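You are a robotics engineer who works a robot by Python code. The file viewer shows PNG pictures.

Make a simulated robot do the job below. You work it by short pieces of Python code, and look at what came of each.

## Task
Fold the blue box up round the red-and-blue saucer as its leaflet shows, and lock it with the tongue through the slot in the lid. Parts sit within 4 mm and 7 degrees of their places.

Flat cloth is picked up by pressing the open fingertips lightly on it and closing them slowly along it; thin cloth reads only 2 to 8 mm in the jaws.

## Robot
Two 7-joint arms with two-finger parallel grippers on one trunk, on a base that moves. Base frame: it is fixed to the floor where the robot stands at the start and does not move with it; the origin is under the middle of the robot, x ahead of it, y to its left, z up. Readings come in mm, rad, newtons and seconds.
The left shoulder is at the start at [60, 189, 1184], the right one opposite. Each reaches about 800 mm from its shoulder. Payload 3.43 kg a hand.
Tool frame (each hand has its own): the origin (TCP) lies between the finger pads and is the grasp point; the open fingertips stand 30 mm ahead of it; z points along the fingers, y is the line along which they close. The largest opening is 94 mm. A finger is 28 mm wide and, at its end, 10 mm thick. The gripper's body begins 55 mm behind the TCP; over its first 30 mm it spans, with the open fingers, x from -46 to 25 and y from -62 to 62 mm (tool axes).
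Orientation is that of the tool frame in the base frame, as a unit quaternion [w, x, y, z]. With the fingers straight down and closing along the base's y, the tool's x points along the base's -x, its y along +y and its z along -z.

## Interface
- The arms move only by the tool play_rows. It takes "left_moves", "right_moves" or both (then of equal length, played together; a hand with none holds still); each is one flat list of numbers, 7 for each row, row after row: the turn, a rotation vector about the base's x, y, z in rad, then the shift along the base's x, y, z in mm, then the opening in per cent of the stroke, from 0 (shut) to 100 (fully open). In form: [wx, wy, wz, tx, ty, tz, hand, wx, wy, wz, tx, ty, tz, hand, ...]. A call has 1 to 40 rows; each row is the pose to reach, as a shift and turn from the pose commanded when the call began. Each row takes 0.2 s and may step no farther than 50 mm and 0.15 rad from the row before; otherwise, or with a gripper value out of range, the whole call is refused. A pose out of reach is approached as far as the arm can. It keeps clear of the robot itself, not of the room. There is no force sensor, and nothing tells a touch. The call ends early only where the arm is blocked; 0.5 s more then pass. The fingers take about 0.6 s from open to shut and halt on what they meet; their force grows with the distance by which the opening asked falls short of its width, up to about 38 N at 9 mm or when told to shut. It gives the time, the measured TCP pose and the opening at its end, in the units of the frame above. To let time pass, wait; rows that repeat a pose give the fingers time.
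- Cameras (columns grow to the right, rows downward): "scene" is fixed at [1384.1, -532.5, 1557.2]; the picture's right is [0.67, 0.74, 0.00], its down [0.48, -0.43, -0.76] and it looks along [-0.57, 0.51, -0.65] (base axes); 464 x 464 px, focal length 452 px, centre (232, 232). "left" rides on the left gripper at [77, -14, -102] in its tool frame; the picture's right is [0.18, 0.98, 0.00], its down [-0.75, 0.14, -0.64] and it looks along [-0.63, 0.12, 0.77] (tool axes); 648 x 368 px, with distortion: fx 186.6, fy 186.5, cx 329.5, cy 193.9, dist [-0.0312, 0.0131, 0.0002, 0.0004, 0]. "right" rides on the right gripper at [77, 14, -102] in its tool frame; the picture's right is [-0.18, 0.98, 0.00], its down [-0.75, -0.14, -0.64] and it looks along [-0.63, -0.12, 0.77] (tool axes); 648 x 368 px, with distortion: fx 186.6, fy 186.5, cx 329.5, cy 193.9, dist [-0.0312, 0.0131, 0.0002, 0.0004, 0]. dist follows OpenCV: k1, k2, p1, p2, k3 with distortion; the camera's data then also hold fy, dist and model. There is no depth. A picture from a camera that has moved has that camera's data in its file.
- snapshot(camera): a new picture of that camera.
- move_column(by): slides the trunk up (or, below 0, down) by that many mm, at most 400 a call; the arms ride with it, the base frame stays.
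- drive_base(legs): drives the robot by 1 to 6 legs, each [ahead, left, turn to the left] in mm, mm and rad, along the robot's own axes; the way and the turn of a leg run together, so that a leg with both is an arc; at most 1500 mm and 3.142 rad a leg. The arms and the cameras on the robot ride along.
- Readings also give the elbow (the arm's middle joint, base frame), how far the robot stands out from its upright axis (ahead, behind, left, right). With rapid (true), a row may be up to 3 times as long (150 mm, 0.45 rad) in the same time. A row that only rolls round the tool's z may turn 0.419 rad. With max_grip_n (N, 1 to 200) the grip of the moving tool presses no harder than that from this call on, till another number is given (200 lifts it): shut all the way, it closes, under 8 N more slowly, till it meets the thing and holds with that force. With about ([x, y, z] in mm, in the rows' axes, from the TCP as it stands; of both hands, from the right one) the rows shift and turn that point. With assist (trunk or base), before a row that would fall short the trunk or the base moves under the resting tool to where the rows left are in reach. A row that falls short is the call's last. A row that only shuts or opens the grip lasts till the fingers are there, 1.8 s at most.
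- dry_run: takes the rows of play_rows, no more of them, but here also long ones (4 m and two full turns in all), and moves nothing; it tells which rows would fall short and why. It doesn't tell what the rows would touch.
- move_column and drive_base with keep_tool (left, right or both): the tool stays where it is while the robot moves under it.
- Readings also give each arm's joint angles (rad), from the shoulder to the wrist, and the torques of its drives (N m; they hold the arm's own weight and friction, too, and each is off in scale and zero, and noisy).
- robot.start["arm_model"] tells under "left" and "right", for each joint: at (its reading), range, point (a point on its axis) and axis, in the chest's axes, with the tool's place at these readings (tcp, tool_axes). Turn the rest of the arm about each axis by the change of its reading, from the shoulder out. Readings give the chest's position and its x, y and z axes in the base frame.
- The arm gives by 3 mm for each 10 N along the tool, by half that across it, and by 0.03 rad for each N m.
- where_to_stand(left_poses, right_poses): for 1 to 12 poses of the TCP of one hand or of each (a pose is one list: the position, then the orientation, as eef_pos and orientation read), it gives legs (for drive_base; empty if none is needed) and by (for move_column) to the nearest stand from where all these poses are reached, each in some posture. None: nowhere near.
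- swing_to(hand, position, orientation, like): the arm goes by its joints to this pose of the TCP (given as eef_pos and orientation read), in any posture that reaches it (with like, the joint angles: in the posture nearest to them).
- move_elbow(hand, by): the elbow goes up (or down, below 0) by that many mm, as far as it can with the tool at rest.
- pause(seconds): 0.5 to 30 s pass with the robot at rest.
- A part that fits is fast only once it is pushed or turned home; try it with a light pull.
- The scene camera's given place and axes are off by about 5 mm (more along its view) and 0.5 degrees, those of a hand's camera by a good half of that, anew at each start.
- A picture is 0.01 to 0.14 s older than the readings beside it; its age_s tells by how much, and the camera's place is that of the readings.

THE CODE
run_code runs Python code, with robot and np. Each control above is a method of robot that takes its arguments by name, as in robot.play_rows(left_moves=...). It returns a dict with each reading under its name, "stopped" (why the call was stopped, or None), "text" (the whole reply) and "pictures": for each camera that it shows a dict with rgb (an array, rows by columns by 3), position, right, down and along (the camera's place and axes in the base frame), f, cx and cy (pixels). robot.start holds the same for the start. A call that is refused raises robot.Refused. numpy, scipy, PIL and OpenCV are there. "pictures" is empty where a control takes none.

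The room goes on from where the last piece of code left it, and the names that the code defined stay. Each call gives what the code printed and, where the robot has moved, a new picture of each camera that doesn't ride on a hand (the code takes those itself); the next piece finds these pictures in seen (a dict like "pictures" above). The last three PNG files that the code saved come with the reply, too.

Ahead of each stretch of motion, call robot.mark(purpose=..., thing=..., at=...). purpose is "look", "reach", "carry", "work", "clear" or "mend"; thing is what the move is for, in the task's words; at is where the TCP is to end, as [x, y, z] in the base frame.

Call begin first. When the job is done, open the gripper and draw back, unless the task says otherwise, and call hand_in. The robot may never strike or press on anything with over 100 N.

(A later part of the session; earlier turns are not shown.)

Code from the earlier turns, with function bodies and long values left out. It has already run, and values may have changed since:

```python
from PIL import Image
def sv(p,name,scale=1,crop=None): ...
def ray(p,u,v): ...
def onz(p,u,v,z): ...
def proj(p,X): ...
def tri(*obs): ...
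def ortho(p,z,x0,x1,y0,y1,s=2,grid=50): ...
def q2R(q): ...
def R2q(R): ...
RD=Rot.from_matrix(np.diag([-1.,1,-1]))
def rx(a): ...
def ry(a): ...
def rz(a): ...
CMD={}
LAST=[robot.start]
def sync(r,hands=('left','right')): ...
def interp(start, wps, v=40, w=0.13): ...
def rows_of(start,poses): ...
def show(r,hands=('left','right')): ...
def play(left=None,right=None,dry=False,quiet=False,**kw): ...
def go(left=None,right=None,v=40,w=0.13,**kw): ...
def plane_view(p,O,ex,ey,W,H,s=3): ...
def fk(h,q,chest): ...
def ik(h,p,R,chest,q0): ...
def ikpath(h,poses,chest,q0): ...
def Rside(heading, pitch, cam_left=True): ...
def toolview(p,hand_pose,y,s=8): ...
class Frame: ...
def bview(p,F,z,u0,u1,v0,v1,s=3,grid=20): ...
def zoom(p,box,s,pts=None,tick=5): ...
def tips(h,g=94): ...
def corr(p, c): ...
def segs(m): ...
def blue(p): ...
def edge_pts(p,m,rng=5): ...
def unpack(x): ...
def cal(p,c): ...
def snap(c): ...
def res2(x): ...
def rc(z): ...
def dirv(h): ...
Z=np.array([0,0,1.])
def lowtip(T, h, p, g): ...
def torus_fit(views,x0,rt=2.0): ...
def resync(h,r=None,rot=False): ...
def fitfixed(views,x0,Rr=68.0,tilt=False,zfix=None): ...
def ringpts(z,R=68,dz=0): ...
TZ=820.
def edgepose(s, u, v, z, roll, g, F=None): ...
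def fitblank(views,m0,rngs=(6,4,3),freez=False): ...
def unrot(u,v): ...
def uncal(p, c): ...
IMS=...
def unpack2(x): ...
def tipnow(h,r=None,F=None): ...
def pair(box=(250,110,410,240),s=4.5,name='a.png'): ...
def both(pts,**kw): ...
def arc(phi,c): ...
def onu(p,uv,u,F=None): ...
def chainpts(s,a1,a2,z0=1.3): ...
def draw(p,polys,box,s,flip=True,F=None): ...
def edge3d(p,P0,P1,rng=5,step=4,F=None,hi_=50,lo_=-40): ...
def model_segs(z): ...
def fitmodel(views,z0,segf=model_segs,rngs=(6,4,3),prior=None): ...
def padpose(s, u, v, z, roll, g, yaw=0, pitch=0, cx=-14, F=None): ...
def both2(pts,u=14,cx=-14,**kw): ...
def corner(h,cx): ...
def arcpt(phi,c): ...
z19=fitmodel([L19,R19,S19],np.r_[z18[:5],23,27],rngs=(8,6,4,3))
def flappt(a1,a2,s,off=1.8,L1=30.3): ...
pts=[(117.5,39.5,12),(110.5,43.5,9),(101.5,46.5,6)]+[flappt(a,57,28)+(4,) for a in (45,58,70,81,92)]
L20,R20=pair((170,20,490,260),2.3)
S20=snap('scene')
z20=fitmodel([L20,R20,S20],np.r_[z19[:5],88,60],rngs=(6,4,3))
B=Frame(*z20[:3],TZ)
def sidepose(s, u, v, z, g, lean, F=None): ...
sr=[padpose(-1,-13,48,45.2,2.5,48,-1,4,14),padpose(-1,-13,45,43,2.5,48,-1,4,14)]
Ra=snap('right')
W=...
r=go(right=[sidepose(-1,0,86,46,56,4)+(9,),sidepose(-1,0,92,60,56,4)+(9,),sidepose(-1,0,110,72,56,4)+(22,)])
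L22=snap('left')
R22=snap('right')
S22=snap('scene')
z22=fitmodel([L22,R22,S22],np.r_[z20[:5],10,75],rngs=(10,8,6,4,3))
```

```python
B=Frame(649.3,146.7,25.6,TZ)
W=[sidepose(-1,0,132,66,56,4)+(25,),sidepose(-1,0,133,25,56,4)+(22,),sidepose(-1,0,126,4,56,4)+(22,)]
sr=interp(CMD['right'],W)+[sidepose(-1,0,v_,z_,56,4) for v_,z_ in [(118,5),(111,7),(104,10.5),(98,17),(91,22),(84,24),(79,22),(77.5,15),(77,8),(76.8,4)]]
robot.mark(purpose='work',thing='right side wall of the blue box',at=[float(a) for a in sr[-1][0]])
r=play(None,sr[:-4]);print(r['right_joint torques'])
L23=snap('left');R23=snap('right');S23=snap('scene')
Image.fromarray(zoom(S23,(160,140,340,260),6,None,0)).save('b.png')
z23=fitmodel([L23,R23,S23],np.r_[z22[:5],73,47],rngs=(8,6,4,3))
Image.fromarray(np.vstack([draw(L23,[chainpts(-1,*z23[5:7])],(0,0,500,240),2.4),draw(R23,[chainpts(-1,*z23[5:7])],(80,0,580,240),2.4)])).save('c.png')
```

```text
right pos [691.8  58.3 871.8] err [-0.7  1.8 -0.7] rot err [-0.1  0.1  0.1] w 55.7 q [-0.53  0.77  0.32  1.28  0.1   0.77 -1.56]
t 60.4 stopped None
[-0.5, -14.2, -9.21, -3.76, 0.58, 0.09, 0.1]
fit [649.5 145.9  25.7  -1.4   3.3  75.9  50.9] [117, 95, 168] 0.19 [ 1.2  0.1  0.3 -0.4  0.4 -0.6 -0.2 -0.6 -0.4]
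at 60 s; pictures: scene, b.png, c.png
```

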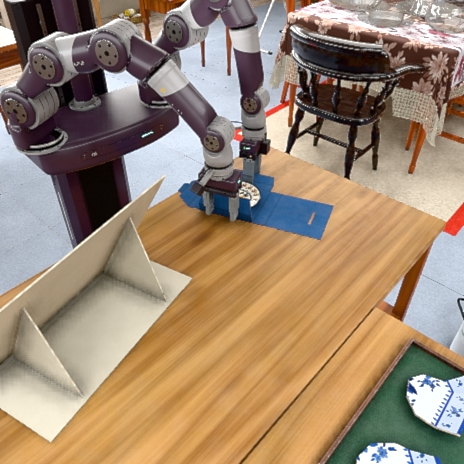

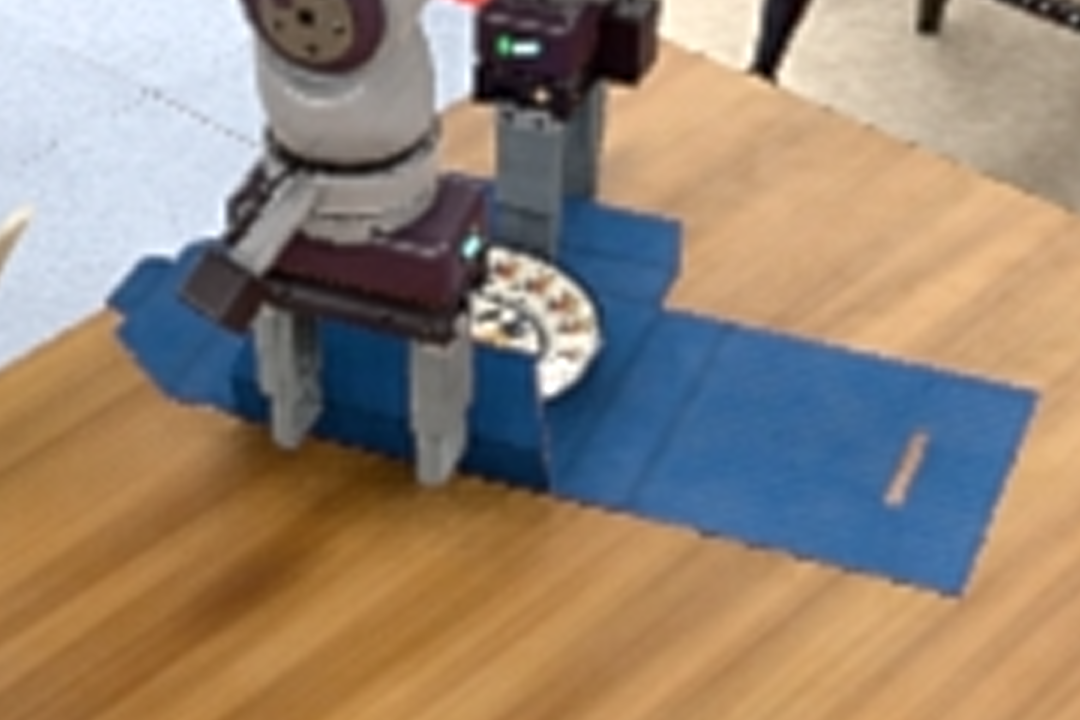

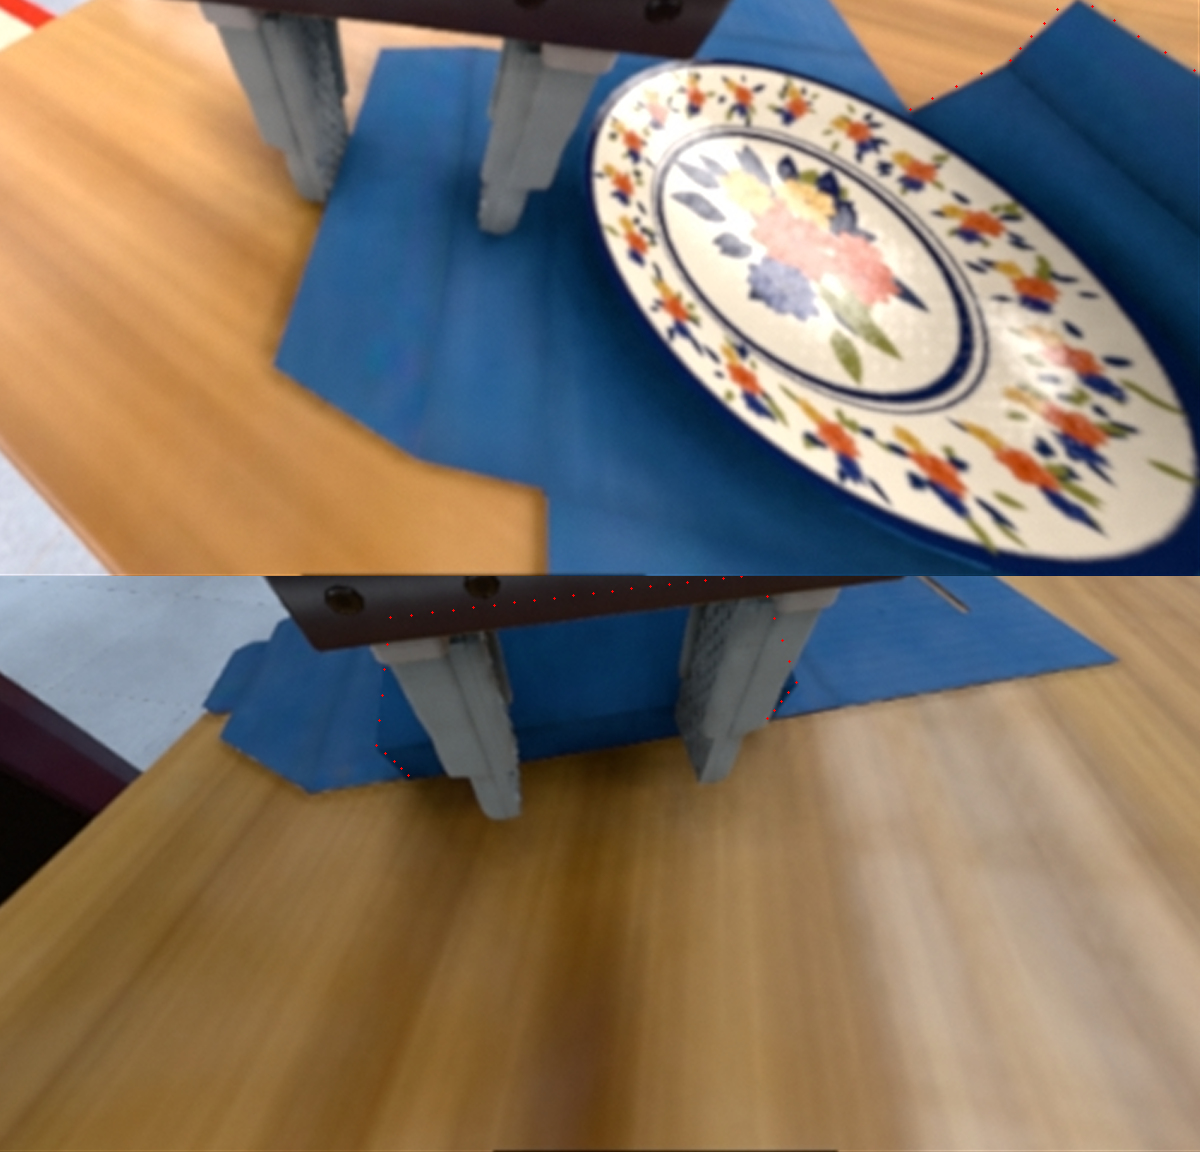

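```python
sr=[sidepose(-1,0,v_,z_,56,4) for v_,z_ in [(79.5,22),(77.8,15),(77,8),(76,4),(74.7,3.5)]]
sl=[padpose(1,-14,v_,z_,2.5,48,yw,pt,14) for v_,z_,yw,pt in [(143.3,-.9,-.5,.2),(143.3,-.9,-1.5,.5),(143.2,-.9,-2.5,.8),(142.7,-.8,-3,.8),(142,-.6,-3,.8)]]
robot.mark(purpose='work',thing='left side wall of the blue box',at=[float(a) for a in padpose(1,-14,141,12,2.5,48,0,-14,14)[0]])
r=play(sl,sr);print(tipnow('left'));print(r['left_joint torques'],r['right_joint torques'])
L24=snap('left');R24=snap('right');S24=snap('scene')
z24=fitmodel([L24,R24,S24],np.r_[z23[:5],87,50],rngs=(6,4,3))
Image.fromarray(np.vstack([draw(L24,[chainpts(-1,*z24[5:7])],(0,0,500,240),2.4),draw(R24,[chainpts(-1,*z24[5:7])],(80,0,580,240),2.4)])).save('c.png')
```

```text
left pos [597.5 256.1 852. ] err [-1.1  1.7  1.8] rot err [ 0.5  0.1 -0.4] w 48.5 q [ 0.26  0.75 -0.13  2.31  0.16  0.19  0.07]
right pos [688.7  63.8 853.1] err [ 0.2 -1.1  1.1] rot err [-0.1  0.1  0.1] w 55.7 q [-0.55  0.8   0.34  1.26  0.1   0.74 -1.54]
t 61.6 stopped None
[ -0.082 145.243   1.64 ]
[-1.78, -11.91, -2.88, -1.17, 0.36, 0.72, 0.18] [-4.32, -13.33, -8.22, -2.84, 1.43, -0.09, 0.18]
fit [649.7 146.4  25.6  -0.1   1.3  87.6  48.3] [119, 97, 172] 0.19 [ 1.9 -0.1 -0.5 -1.7  0.5 -1.2 -0.  -0.3 -0.3]
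at 62 s; pictures: scene, c.png
```

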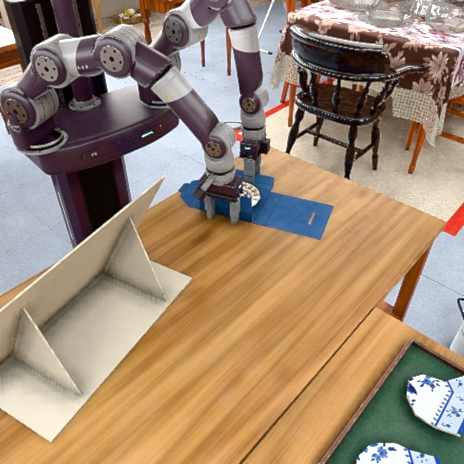

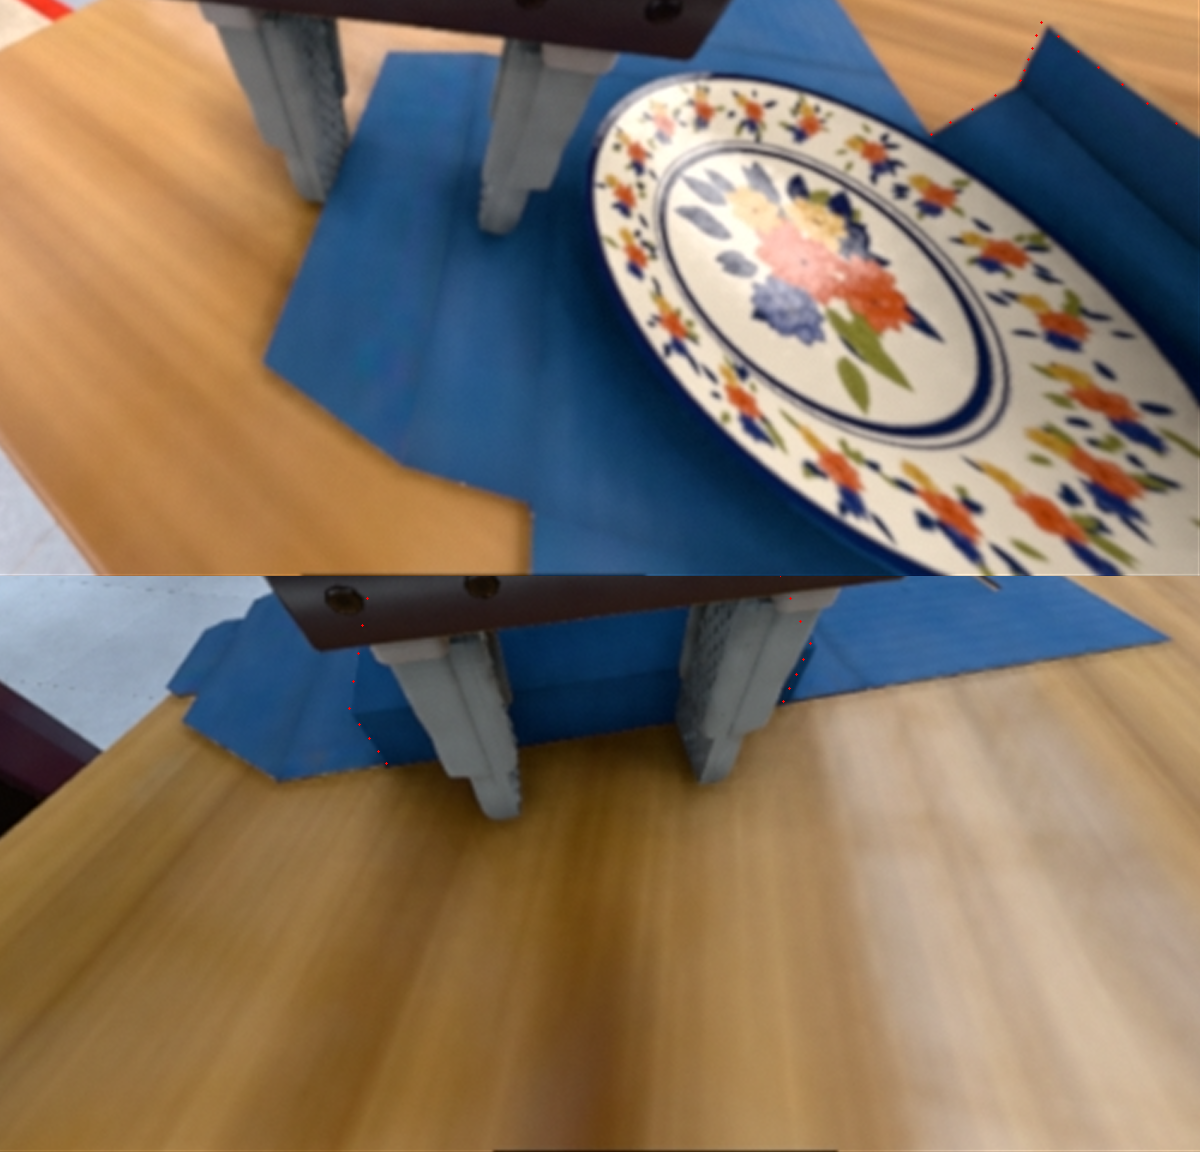

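```python
pts=[(142.3,.8,-3,.8),(142.4,3,-3,.8),(142.3,6,-3,.8),(142,9,-3,0),(141.7,11,-3,-4),(141.6,11.5,-3,-9),(141.5,12,-2.5,-14),(141.5,12.3,-.5,-15)]
sl=[padpose(1,-14,v_,z_,2.5,48,yw,pt,14) for v_,z_,yw,pt in pts]
r=play(sl,None);print(tipnow('left'));print(r['left_joint torques'],r['right_joint torques'])
L25=snap('left');R25=snap('right');S25=snap('scene')
z25=fitmodel([L25,R25,S25],np.r_[z24[:3],6,5,z24[5:]],rngs=(6,4,3));print(chainpts(1,*z25[3:5])[2].round(1))
Image.fromarray(draw(L25,[chainpts(1,*z25[3:5])],(150,0,500,240),3.4)).save('c.png')
```

```text
left pos [604.  259.5 860.2] err [-1.   3.4  2. ] rot err [ 0.4 -0.1 -0.3] w 48.4 q [ 0.29  0.85 -0.18  2.08  0.13  0.64  0.04]
t 63.6 stopped None
[  0.284 145.374  10.739]
[-1.55, -17.38, -4.89, -2.43, 0.84, 0.72, 0.04] [-2.97, -14.01, -9.19, -3.62, 1.31, 0.08, 0.12]
fit [649.  147.2  25.7   2.8  12.6  89.6  45.5] [110, 96, 173] 0.17 [ 2.4  0.8  0.2 -1.2 -0.4 -0.2 -0.  -0.2 -0.3]
[-61.4 143.6  13.3]
at 64 s; pictures: scene, c.png
```

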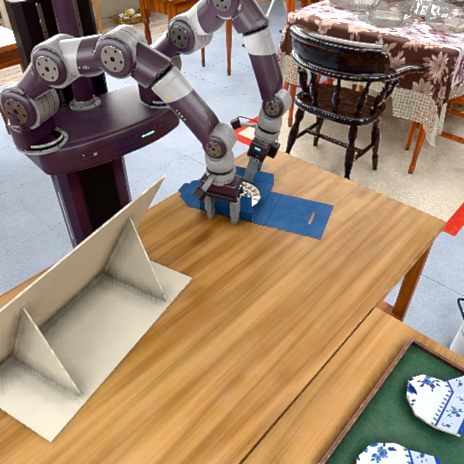

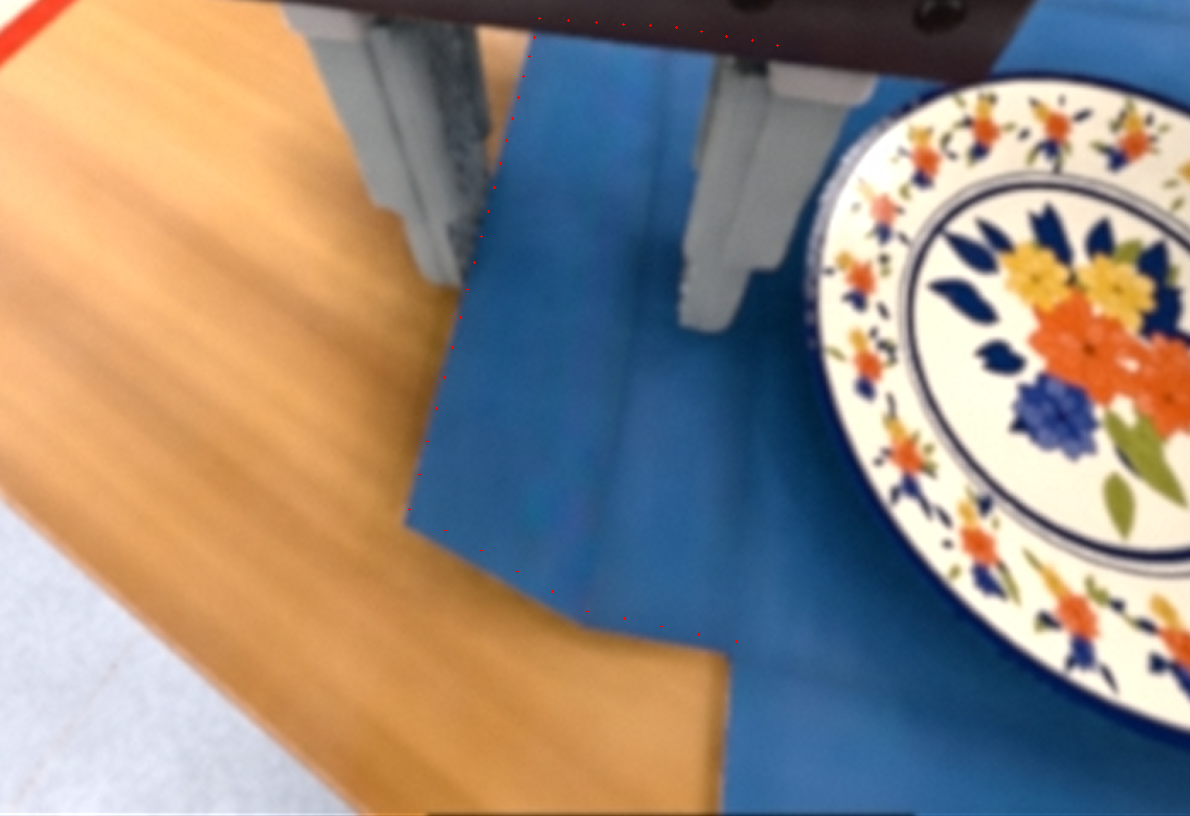

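```python
robot.mark(purpose='work',thing='left side wall of the blue box',at=[float(a) for a in padpose(1,14,50,45,2.5,24,1,-4)[0]])
sl=[]
for phi,c,yw,off in [(11,69.9,1.5,2.1),(16,69.8,2,2.3),(22,69.5,2,2.6),(30,69,2,3),(38,68.3,2,3.3)]:
    v_,z_=arcpt(phi,c);sl.append(padpose(1,-14,v_-off,z_-2.4,2.5,48,yw,-15,14))
sl+=[padpose(1,13,v_,z_-1,2.5,48,1,-pt,-14) for v_,z_,pt in [(117,39.5,12),(110,43.5,9),(101,46.5,6)]]
r=play(sl,None);print(tipnow('left'));print(r['left_joint torques'],r['right_joint torques'])
L26=snap('left');R26=snap('right');S26=snap('scene')
z26=fitmodel([L26,R26,S26],np.r_[z25[:3],33,55,z25[5:]],rngs=(8,6,4,3));print(chainpts(1,*z26[3:5])[2].round(1))
Image.fromarray(draw(L26,[chainpts(1,*z26[3:5])],(100,0,500,240),3)).save('c.png')
```

```text
left pos [617.9 218.8 896.8] err [ 0.5  1.4 -0.6] rot err [ 0.2 -0.  -0.1] w 47.8 q [ 0.15  0.69 -0.18  2.2   0.13  0.52  0.15]
t 65.6 stopped None
[  0.246 102.316  46.458]
[0.35, -15.95, -4.52, -2.7, 0.25, 0.57, 0.01] [-0.25, -16.06, -10.24, -4.19, 0.46, -0.07, 0.11]
fit [647.3 148.1  25.8  22.4  80.9  89.8  43.9] [116, 95, 167] 0.21 [ 1.9 -0.2  0.6 -0.4  0.9 -1.2 -0.3 -0.3 -0. ]
[-61.4  93.8  51.6]
at 66 s; pictures: scene, c.png
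```

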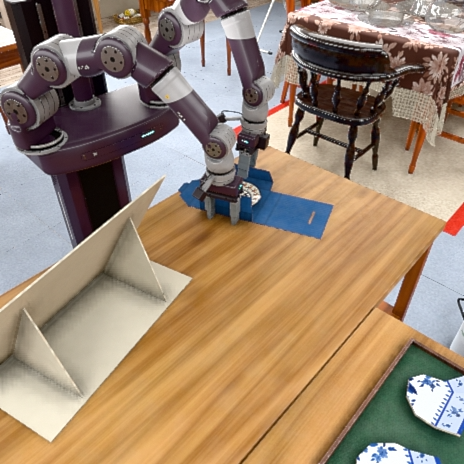

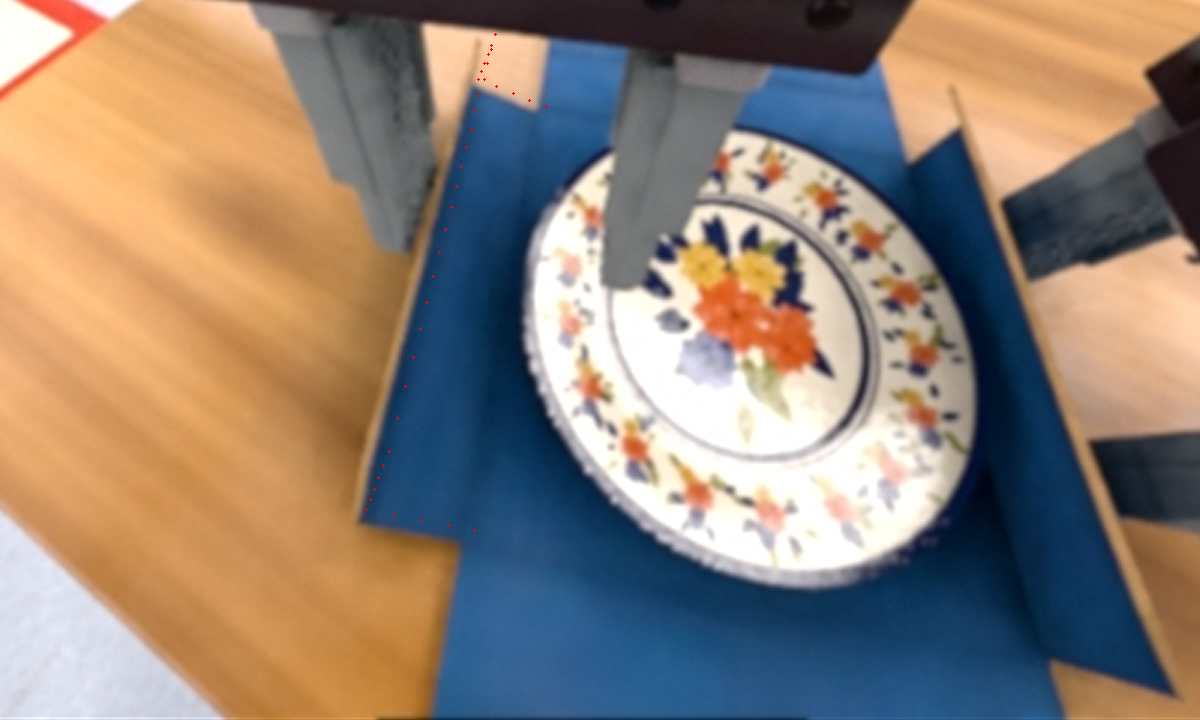

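```python
B=Frame(648.3,147.6,25.7,TZ)
sl=[]
for a,a2,g in [(45,58,48),(58,58,42),(70,57,36),(81,56,30),(92,55,24),(101,54,24)]:
    v_,z_=flappt(a,a2,28);sl.append(padpose(1,13,v_-1,z_-.3,4,g,1,-4,-14))
r=play(sl,None);print(tipnow('left'));print(r['left_joint torques'],r['right_joint torques'])
L27=snap('left');R27=snap('right');S27=snap('scene')
z27=fitmodel([L27,R27,S27],np.r_[z26[:3],98,55,z26[5:]],rngs=(6,4,3));print(chainpts(1,*z27[3:5])[2].round(1))
Image.fromarray(draw(L27,[chainpts(1,*z27[3:5]),chainpts(-1,*z27[5:7])],(100,0,500,240),3)).save('c.png')
Image.fromarray(zoom(S27,(160,140,340,260),6,None,0)).save('b.png')
```

```text
left pos [635.3 177.7 895.9] err [0.5 0.  0.5] rot err [ 0.2 -0.  -0.2] w 23.8 q [ 0.04  0.7  -0.18  2.17  0.18  0.49  0.22]
t 67.4 stopped None
[-0.439 43.693 45.668]
[0.49, -15.16, -4.32, -3.11, 0.1, 0.1, 0.01] [-0.18, -15.43, -9.81, -3.76, 0.27, 0.05, 0.08]
fit [647.9 149.1  25.4  96.8  50.6  81.3  45.4] [54, 96, 147] 0.19 [ 1.8 -0.3 -0.8 -1.7  0.9 -0.3 -0.  -0.3 -0.3]
[-61.4  37.9  52.8]
at 67 s; pictures: scene, c.png, b.png
```

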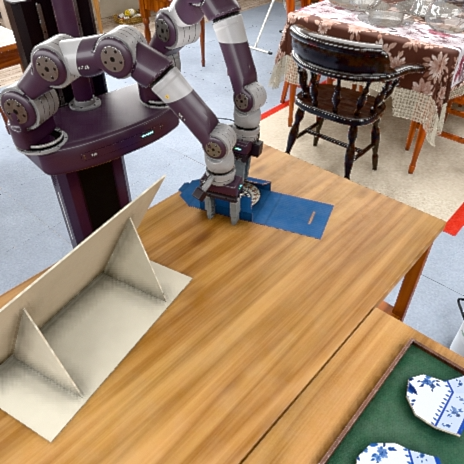

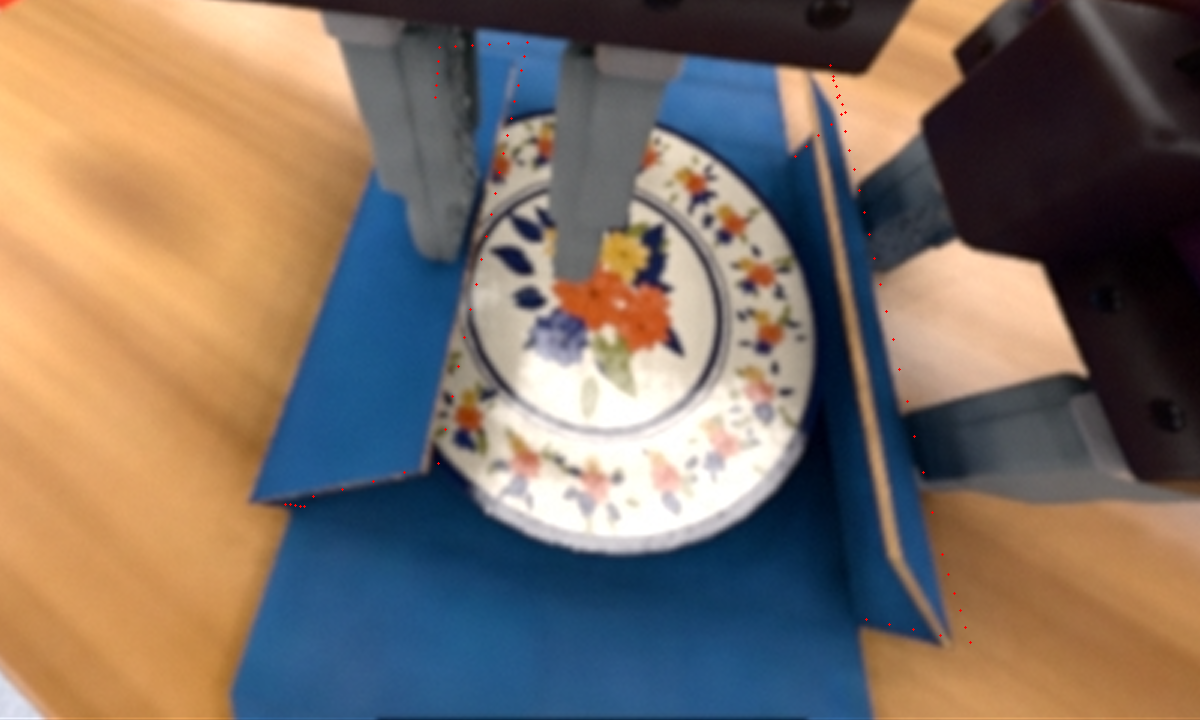

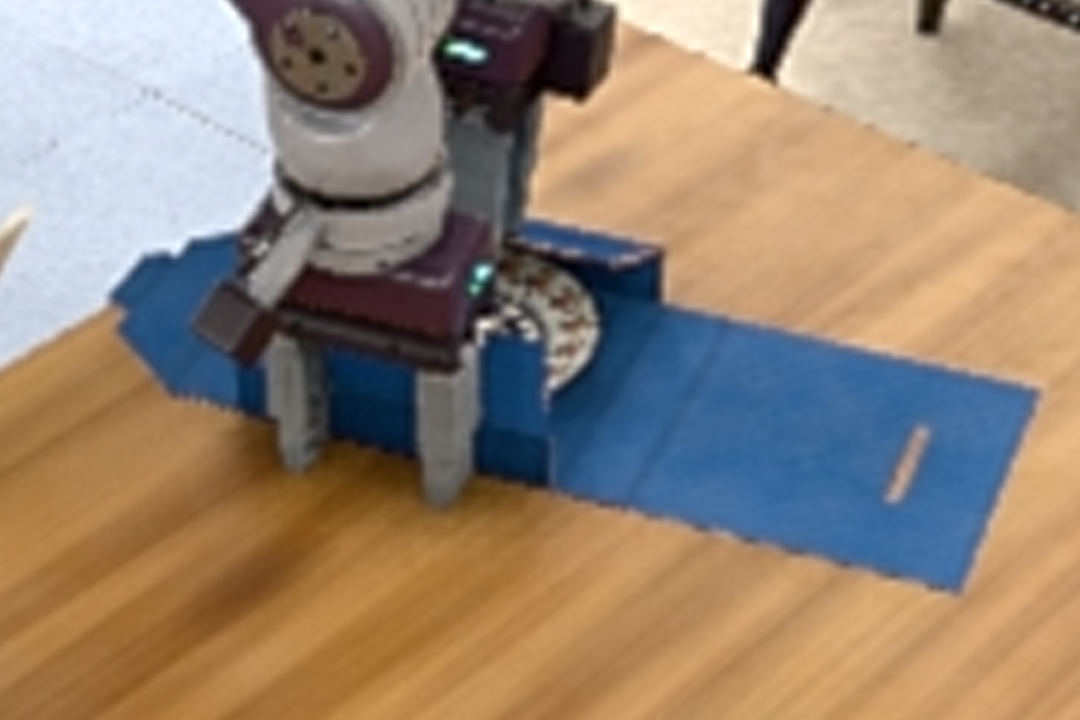

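```python
B=Frame(648.1,148.5,25.5,TZ)
r=LAST[0];print(r['chest position'],r['robot x, y, heading'])
def farpose(u,v,z,roll,g,yaw=0,pitch=0,cx=0):
    # far finger's pad faces the robot; camera on the +v side
    F=Frame(*B.w(0,0,0)[:2],B.a-90,TZ)
    return padpose(1,-v,u,z,roll,g,yaw,pitch,cx,F=F)
qL=np.array(r['left_joint angles']);qR=np.array(r['right_joint angles'])
for ch in [(223,-10,1085,0),(223,-10,1185,0),(243,-10,1185,0),(243,40,1185,0),(243,40,1150,0),(243,80,1150,0),(243,80,1085,0)]:
    o=[]
    for v_ in (0,50):
        P,Rr,g=farpose(256,v_,0,2.5,48)
        q,e=ik('left',P,Rr,ch,np.array([.2,1.2,.2,.9,0,.9,1.5]));o.append((round(e,1),q.round(2).tolist()))
    print(ch,o)
P,Rr,g=farpose(256,50,0,2.5,48);print(P,Rr.as_matrix().round(2))
print(robot.where_to_stand(left_poses=[[float(a) for a in P]+R2q(Rr)]))
```

```text
[223.4, -8.7, 1088.2] [222.2, -13.9, 0.001]
(223, -10, 1085, 0) [(np.float64(23.6), [0.13, 1.31, -0.21, 1.04, 0.02, 0.94, -1.26]), (np.float64(17.5), [0.21, 1.29, -0.21, 1.1, 0.01, 0.94, -1.34])]
(223, -10, 1185, 0) [(np.float64(17.7), [0.13, 1.59, -0.21, 0.79, 0.02, 0.94, -1.26]), (np.float64(10.6), [0.21, 1.57, -0.21, 0.85, 0.01, 0.94, -1.34])]
(243, -10, 1185, 0) [(np.float64(7.4), [0.13, 1.56, -0.21, 0.87, 0.02, 0.94, -1.27]), (np.float64(0.8), [0.22, 1.54, -0.21, 0.92, 0.01, 0.94, -1.35])]
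(243, 40, 1185, 0) [(np.float64(5.2), [0.04, 1.55, -0.21, 0.88, 0.02, 0.94, -1.18]), (np.float64(0.0), [0.13, 1.34, 0.15, 0.76, 0.02, 0.93, -1.26])]
(243, 40, 1150, 0) [(np.float64(6.4), [0.04, 1.45, -0.21, 0.98, 0.02, 0.94, -1.18]), (np.float64(0.0), [0.13, 1.27, 0.1, 0.88, 0.02, 0.94, -1.26])]
(243, 80, 1150, 0) [(np.float64(6.2), [-0.03, 1.45, -0.21, 0.98, 0.02, 0.94, -1.11]), (np.float64(0.0), [0.05, 1.22, 0.18, 0.85, 0.02, 0.93, -1.19])]
(243, 80, 1085, 0) [(np.float64(12.5), [-0.03, 1.27, -0.21, 1.13, 0.02, 0.94, -1.11]), (np.float64(3.7), [0.05, 1.23, -0.21, 1.21, 0.02, 0.94, -1.19])]
[836.255 293.642 850.562] [[-0.43  0.9  -0.04]
 [ 0.9   0.43 -0.02]
 [ 0.   -0.04 -1.  ]]
{'stopped': None, 'text': 'legs: [[0.0, 0.0, -1.047]]\nby: 0.0', 'legs': [[0.0, 0.0, -1.047]], 'by': 0.0, 'pictures': {}}
at 67 s; pictures: scene
```

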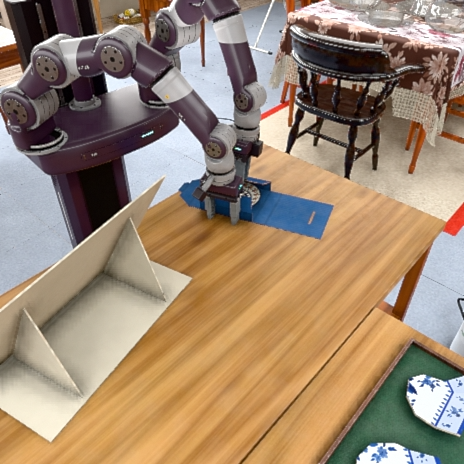

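```python
R1c=cal(IMS[5][1],'right');R0c=cal(IMS[2][1],'right');L0c=cal(IMS[1][1],'left')
Image.fromarray(np.hstack([ortho(R1c,z_,250,650,-300,400,.9,50) for z_ in (180,260)])).save('a.png')
Image.fromarray(zoom(R1c,(230,0,460,130),5,None,0)[::-1,::-1]).save('b.png')
for ch in [(223,-10,1085,-15),(223,-10,1150,-15),(235,-10,1150,-15),(235,-10,1185,-15),(235,-10,1185,-10),(230,-10,1185,-20)]:
    o=[]
    for v_,z_,ro,pt in ((45,0,2.5,0),(45,25,2.5,14),(45,25,2.5,-14),(45,60,-5,0)):
        P,Rr,g=farpose(255 if z_<50 else 243,v_,z_,ro,48,0,pt)
        q,e=ik('left',P,Rr,ch,np.array([.2,1.2,.2,.9,0,.7,-1.3]));o.append((round(float(e),1),q[4:6].round(2).tolist()))
    print(ch,o)
```

```text
(223, -10, 1085, -15) [(0.2, [0.01, 0.94]), (0.2, [0.31, 0.94]), (17.0, [-0.27, 0.94]), (0.0, [-0.03, 0.8])]
(223, -10, 1150, -15) [(0.0, [0.01, 0.89]), (0.0, [0.32, 0.88]), (7.9, [-0.27, 0.94]), (0.0, [-0.03, 0.68])]
(235, -10, 1150, -15) [(0.0, [0.01, 0.84]), (0.0, [0.33, 0.84]), (2.7, [-0.27, 0.94]), (0.0, [-0.03, 0.64])]
(235, -10, 1185, -15) [(0.0, [0.01, 0.81]), (0.0, [0.34, 0.81]), (0.0, [-0.28, 0.94]), (0.0, [-0.03, 0.58])]
(235, -10, 1185, -10) [(0.0, [0.01, 0.86]), (0.0, [0.33, 0.84]), (5.9, [-0.27, 0.94]), (0.0, [-0.03, 0.63])]
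(230, -10, 1185, -20) [(0.0, [0.01, 0.78]), (0.0, [0.35, 0.8]), (0.0, [-0.28, 0.93]), (0.0, [-0.03, 0.56])]
at 67 s; pictures: a.png, b.png
```

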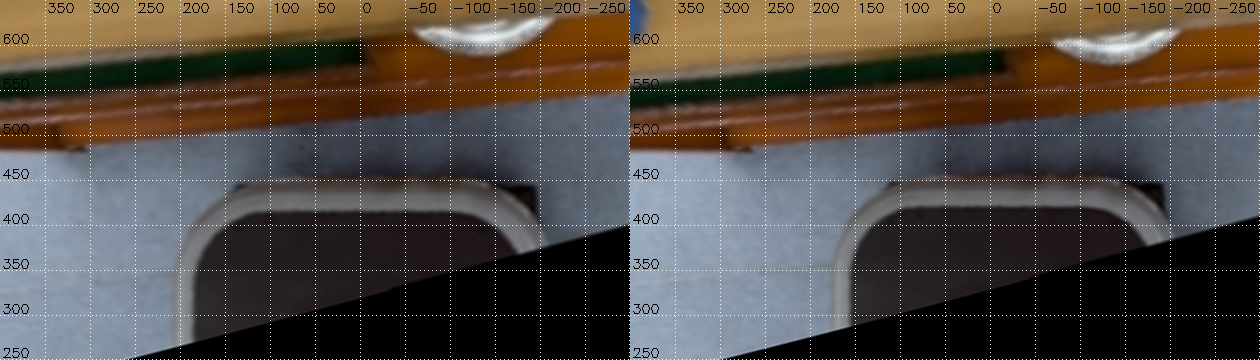

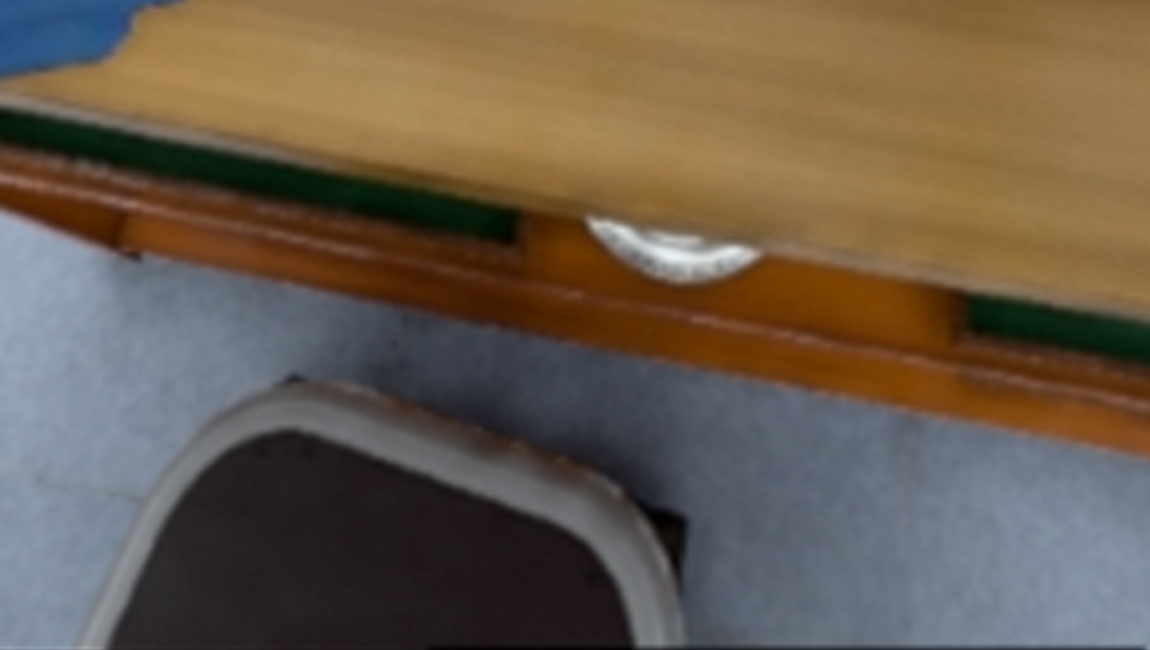

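```python
print(corner('left',-14))
sl=[]
for a,a2,ro,dz in [(99,64,8,0),(98,74,14,.3),(97,83,20,1),(94,89,25,2),(93,89,30,2.8)]:
    v_,z_=flappt(a,a2,31);sl.append(padpose(1,13.5,v_+.5,z_+dz-.3,ro,24,1,-3,-14))
print([B.l(p+R.apply([0,13,29.5])).round(1) for p,R,g in sl])
W=[sidepose(-1,0,95,10,56,4)+(15,),sidepose(-1,-5,114,38,62,4)+(25,),sidepose(-1,-15,112,78,72,4)+(30,),padpose(-1,-52,122,76,0,94,0,10,14)+(30,.145),padpose(-1,-52,116,54,0,94,0,10,14)+(22,)]
sr=interp(CMD['right'],W)
v_,z_=flappt(94,94,25);fin=[padpose(-1,-52,48,32,0,94,0,35,14)]
r=play(None,sr+interp(sr[-1],fin),dry=True)
CH=(*LAST[0]['chest position'],0)
o=ikpath('right',sr+interp(sr[-1],fin),CH,np.array(LAST[0]['right_joint angles']));print(o[len(sr)-1],o[-1])
if 'every row' in r['text']:
    robot.mark(purpose='work',thing='left side flap of the blue box',at=[float(a) for a in sl[-1][0]])
    r=play(sl,None)
    robot.mark(purpose='reach',thing='right side flap of the blue box',at=[float(a) for a in sr[-1][0]])
    r=play(None,sr[:-1])
    L28=snap('left');R28=snap('right');S28=snap('scene')
    z28=fitmodel([R28,S28],np.r_[648.1,148.5,25.5,93,89,52,46],rngs=(8,6,4,3))
    Image.fromarray(np.vstack([draw(p,[chainpts(1,*z28[3:5]),chainpts(-1,*z28[5:7])],(70,0,570,240),2.4) for p in (L28,R28)])).save('c.png')
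    Image.fromarray(zoom(S28,(160,140,340,260),6,None,0)).save('b.png')
```

```text
[12.641 42.749 44.208]
[array([-0.5, 42. , 42.4]), array([-0.5, 41.3, 38.1]), array([-0.5, 41.3, 34.6]), array([-0.5, 42.9, 34.1]), array([-0.5, 43.5, 35.4])]
every row is in reach
(array([-0.659,  0.475,  0.427,  1.589, -0.078,  0.482,  0.28 ]), np.float64(8.107842979274877e-05)) (array([-0.916, -0.133,  1.547,  1.028, -1.085,  0.298,  1.462]), np.float64(0.003440445197516044))
left pos [628.7 191.7 887.4] err [-0.2  0.4 -0. ] rot err [ 0.1  0.  -0. ] w 23.7 q [ 0.34  0.7  -0.06  2.22  1.13  0.59 -0.98]
t 68.8 stopped None
right pos [637.3  67.5 914.1] err [-2.3  1.7 -2.4] rot err [-0.1  0.2  0. ] w 91.9 q [-0.66  0.44  0.43  1.6  -0.08  0.5   0.28]
t 73.2 stopped None
fit [643.7 156.3  25.7 123.9  89.   47.6  46.7] [78, 166] 0.27 [ 0.3  0.2 -0.1 -0.3 -0.2  0.2]
at 73 s; pictures: scene, c.png, b.png
```

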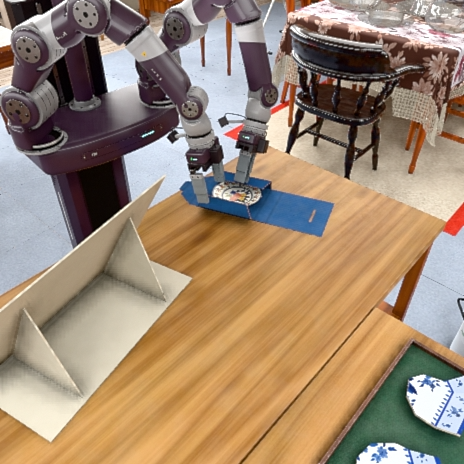

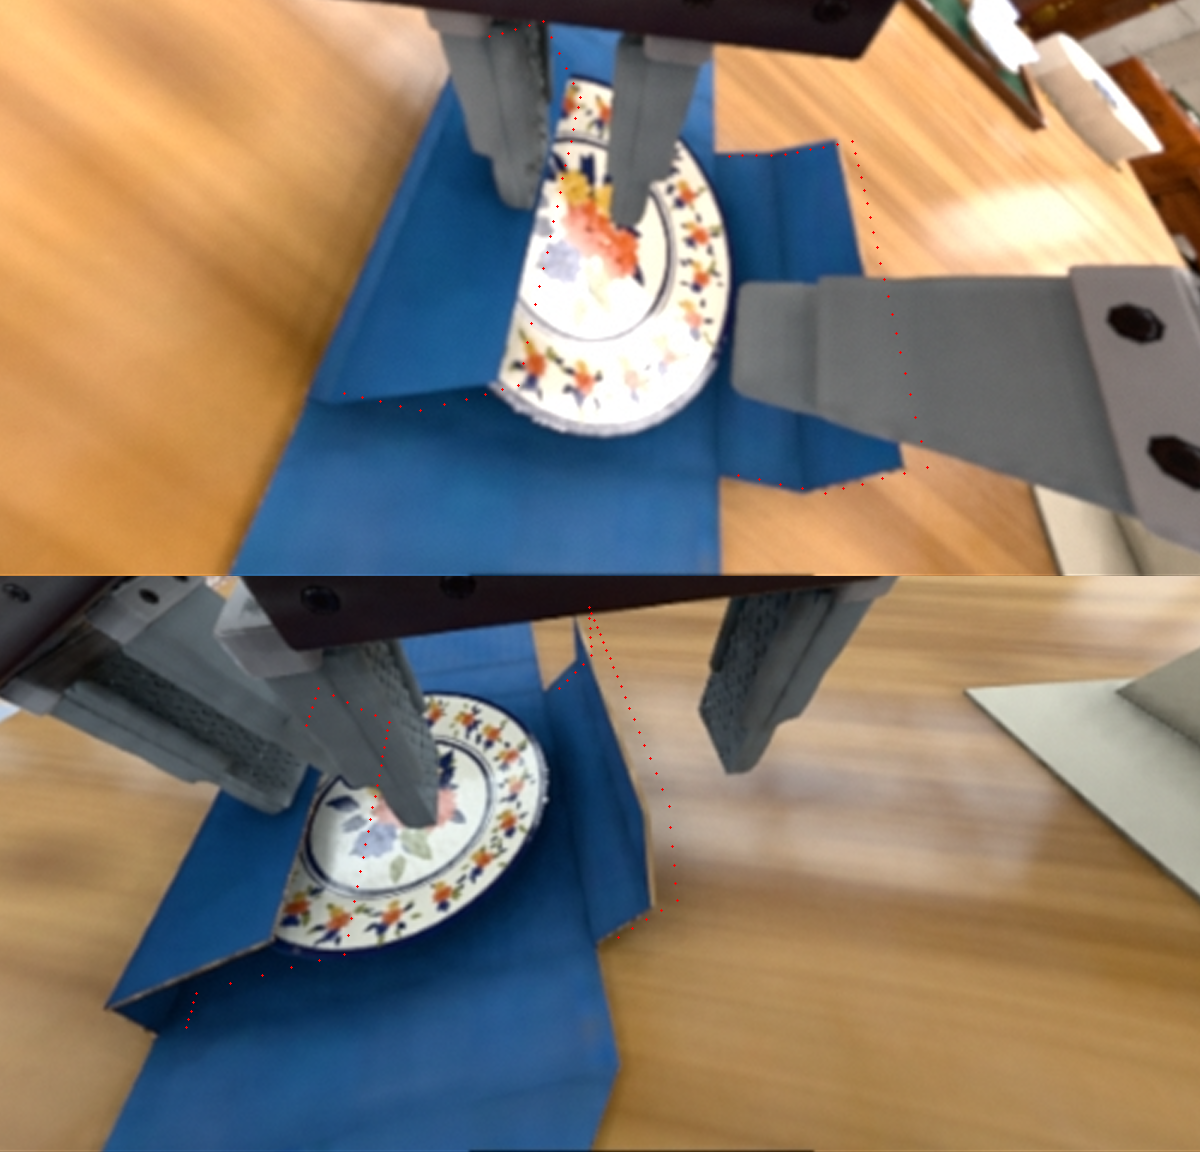

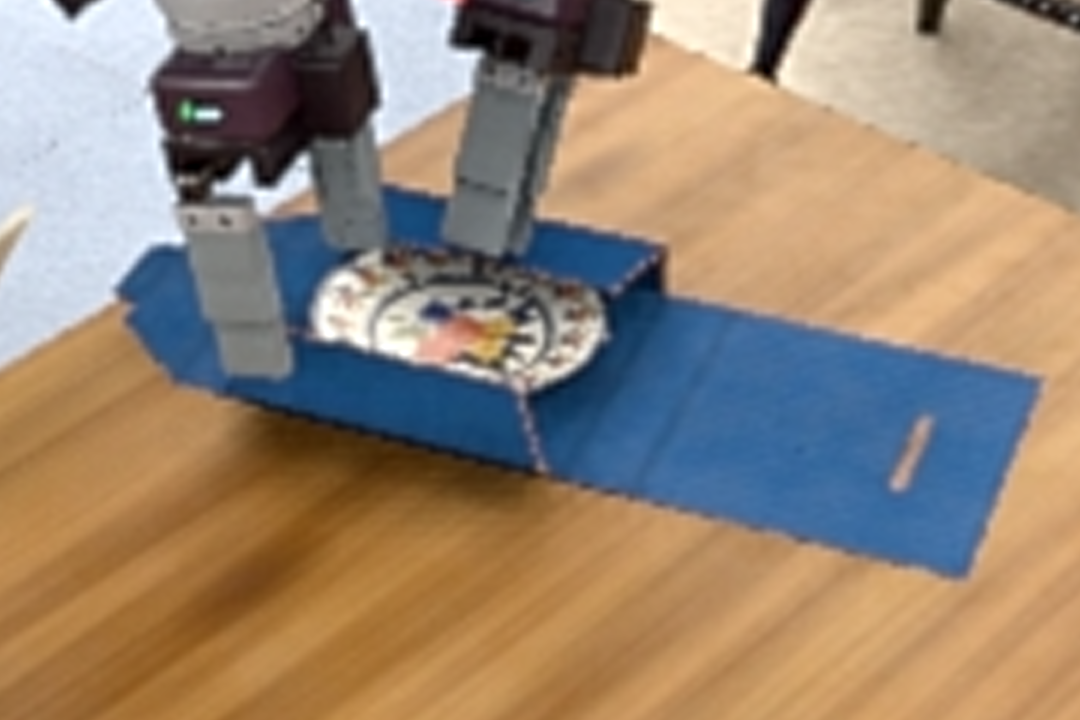

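```python
def flat_segs(z):
    out=[]
    for s in (1,-1):
        Q=[(-78,s*74.7,1.3),(-109.6,s*74.7,1.3),(-154.5,s*40,1.3)];out+=list(zip(Q[:-1],Q[1:]))
        out+=[((85,s*74.7,1.3),(253.1,s*74.7,1.3))]
    out+=[((253.1,74.7,1.3),(253.1,-74.7,1.3))]
    return np.array(out,float)
zb=fitmodel([L28,R28,S28],[643.7,156.3,25.7],flat_segs);B=Frame(*zb,TZ)
def fl(X,Y,box,s,y0=0):
    W=int((box[2]-box[0])*s);H=int((box[3]-box[1])*s)
    return box[0]+(W-1-X)/s,box[1]+(H-1-(Y-y0))/s
bx=(70,0,570,240)
for n,X,Y,u in [('L edge',275,940,-61.4),('L ridge',108,1006,-73.4),('L foot',155,1035,-73.4),('R foot',598,945,-73.4),('R ridge',655,905,-73.4)]:
    print(n,onu(R28,fl(X,Y,bx,2.4,576),u).round(1))
for n,X,Y,u in [('L edge',495,385,-61.4),('L ridge',330,403,-73.4),('R foot',720,475,-73.4),('R ridge',806,491,-73.4),('R edge',904,469,-61.4),('R edge far',836,140,61.4)]:
    print(n,onu(L28,fl(X,Y,bx,2.4,0),u).round(1))
print(tri((L28,*fl(495,385,bx,2.4)),(R28,*fl(275,940,bx,2.4,576)))[0].round(1), B.l(tri((L28,*fl(495,385,bx,2.4)),(R28,*fl(275,940,bx,2.4,576)))[0]))
Image.fromarray(np.hstack([bview(p,B,20,-80,80,-80,80,3,10) for p in (L28,R28,S28)])).save('b.png')
print(corner('left',0),corner('right',14))
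```

```text
fit [643.7 156.5  25.8] [26, 34, 138] 0.11 [ 0.1 -0.2  0.2  0.2  0.4 -0.6 -0.3 -0.2  0.2]
L edge [-61.4  29.9  26.3]
L ridge [-73.4  69.2  31.7]
L foot [-73.4  74.5   2.2]
R foot [-73.4 -76.4  -2.3]
R ridge [-73.4 -96.6  22.9]
L edge [-61.4  17.6 -11.8]
L ridge [-73.4  74.9  89.9]
R foot [-73.4 -18.8  60.2]
R ridge [-73.4 -55.6  54.8]
R edge [ -61.4 -132.1   37.8]
R edge far [ 61.4 -96.3  59.1]
[574.2 156.7 846. ] [-62.476  30.433  26.038]
[ 0.227 34.402 35.41 ] [ -52.036 -127.843   65.   ]
at 73 s; pictures: b.png
```

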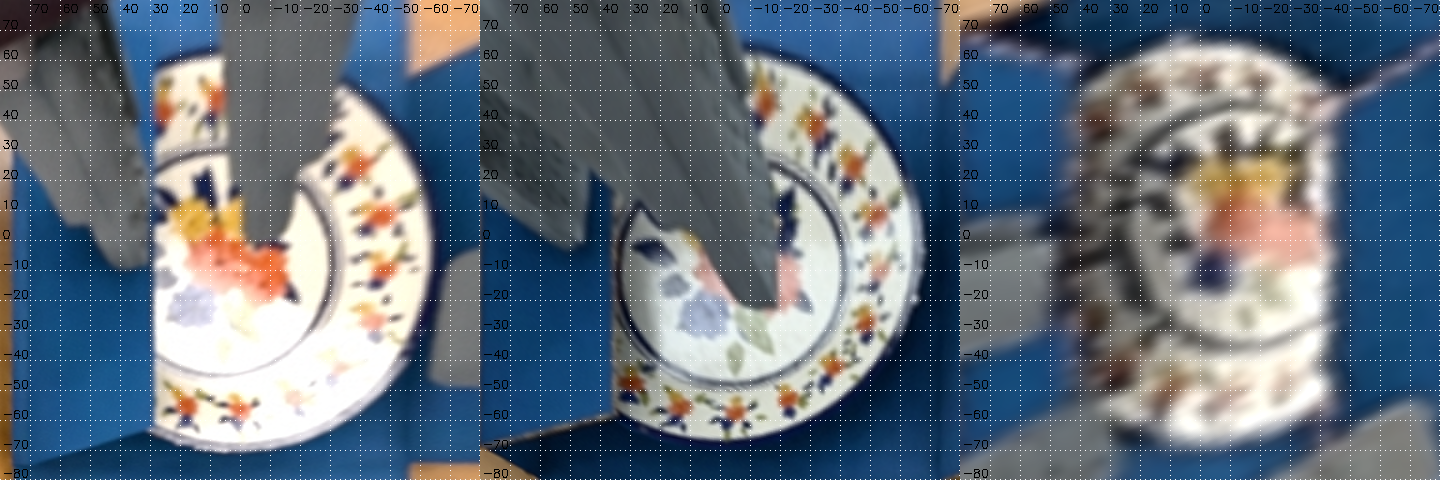

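```python
sr=[padpose(-1,-52,110,58,0,86,0,10,14),padpose(-1,-52,99,52,0,86,0,10,14)]
for a,a2,pt in [(47,58,12),(57,67,16),(68,76,21),(79,85,26),(88,91,31),(92,92,35)]:
    v_,z_=flappt(a,a2,30);sr.append(padpose(-1,-52,v_,z_,0,86,0,pt,14))
P,Rr,g=CMD['left'];vv=dirv(B.a+90)
sl=[(P+vv*d+Z*dz,Rr,g) for d,dz in [(3,.5),(6,1.5),(7,2)]]
robot.mark(purpose='work',thing='side flaps of the blue box',at=[float(a) for a in sr[-1][0]])
r=play(sl,sr);print(corner('right',14),tipnow('right'))
L29=snap('left');R29=snap('right');S29=snap('scene')
zb=fitmodel([L29,R29,S29],zb,flat_segs);B=Frame(*zb,TZ)
Image.fromarray(np.vstack([draw(p,[chainpts(1,90,90),chainpts(-1,90,90)],(70,0,570,240),2.4) for p in (L29,R29)])).save('c.png')
Image.fromarray(draw(S29,[chainpts(1,90,90),chainpts(-1,90,90)],(160,140,340,260),6,False)).save('b.png')
```

```text
left pos [625.7 197.9 888.2] err [-0.2  0.3 -1.2] rot err [ 0.1  0.  -0. ] w 23.8 q [ 0.35  0.68 -0.07  2.23  1.08  0.6  -0.94]
right pos [588.9 130.5 883.7] err [-3.  -1.1  0.2] rot err [-0.1 -0.3  0.2] w 85.9 q [-0.95 -0.04  1.34  1.22 -1.33  0.29  1.73]
t 75.3 stopped None
[-52.    -43.89   31.284] [-43.469 -43.547  39.773]
fit [643.  156.6  25.6] [21, 72, 142] 0.1 [ 0.1 -0.2  0.3  0.2  0.4 -0.1 -0.4 -0.1  0. ]
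at 75 s; pictures: scene, c.png, b.png
```

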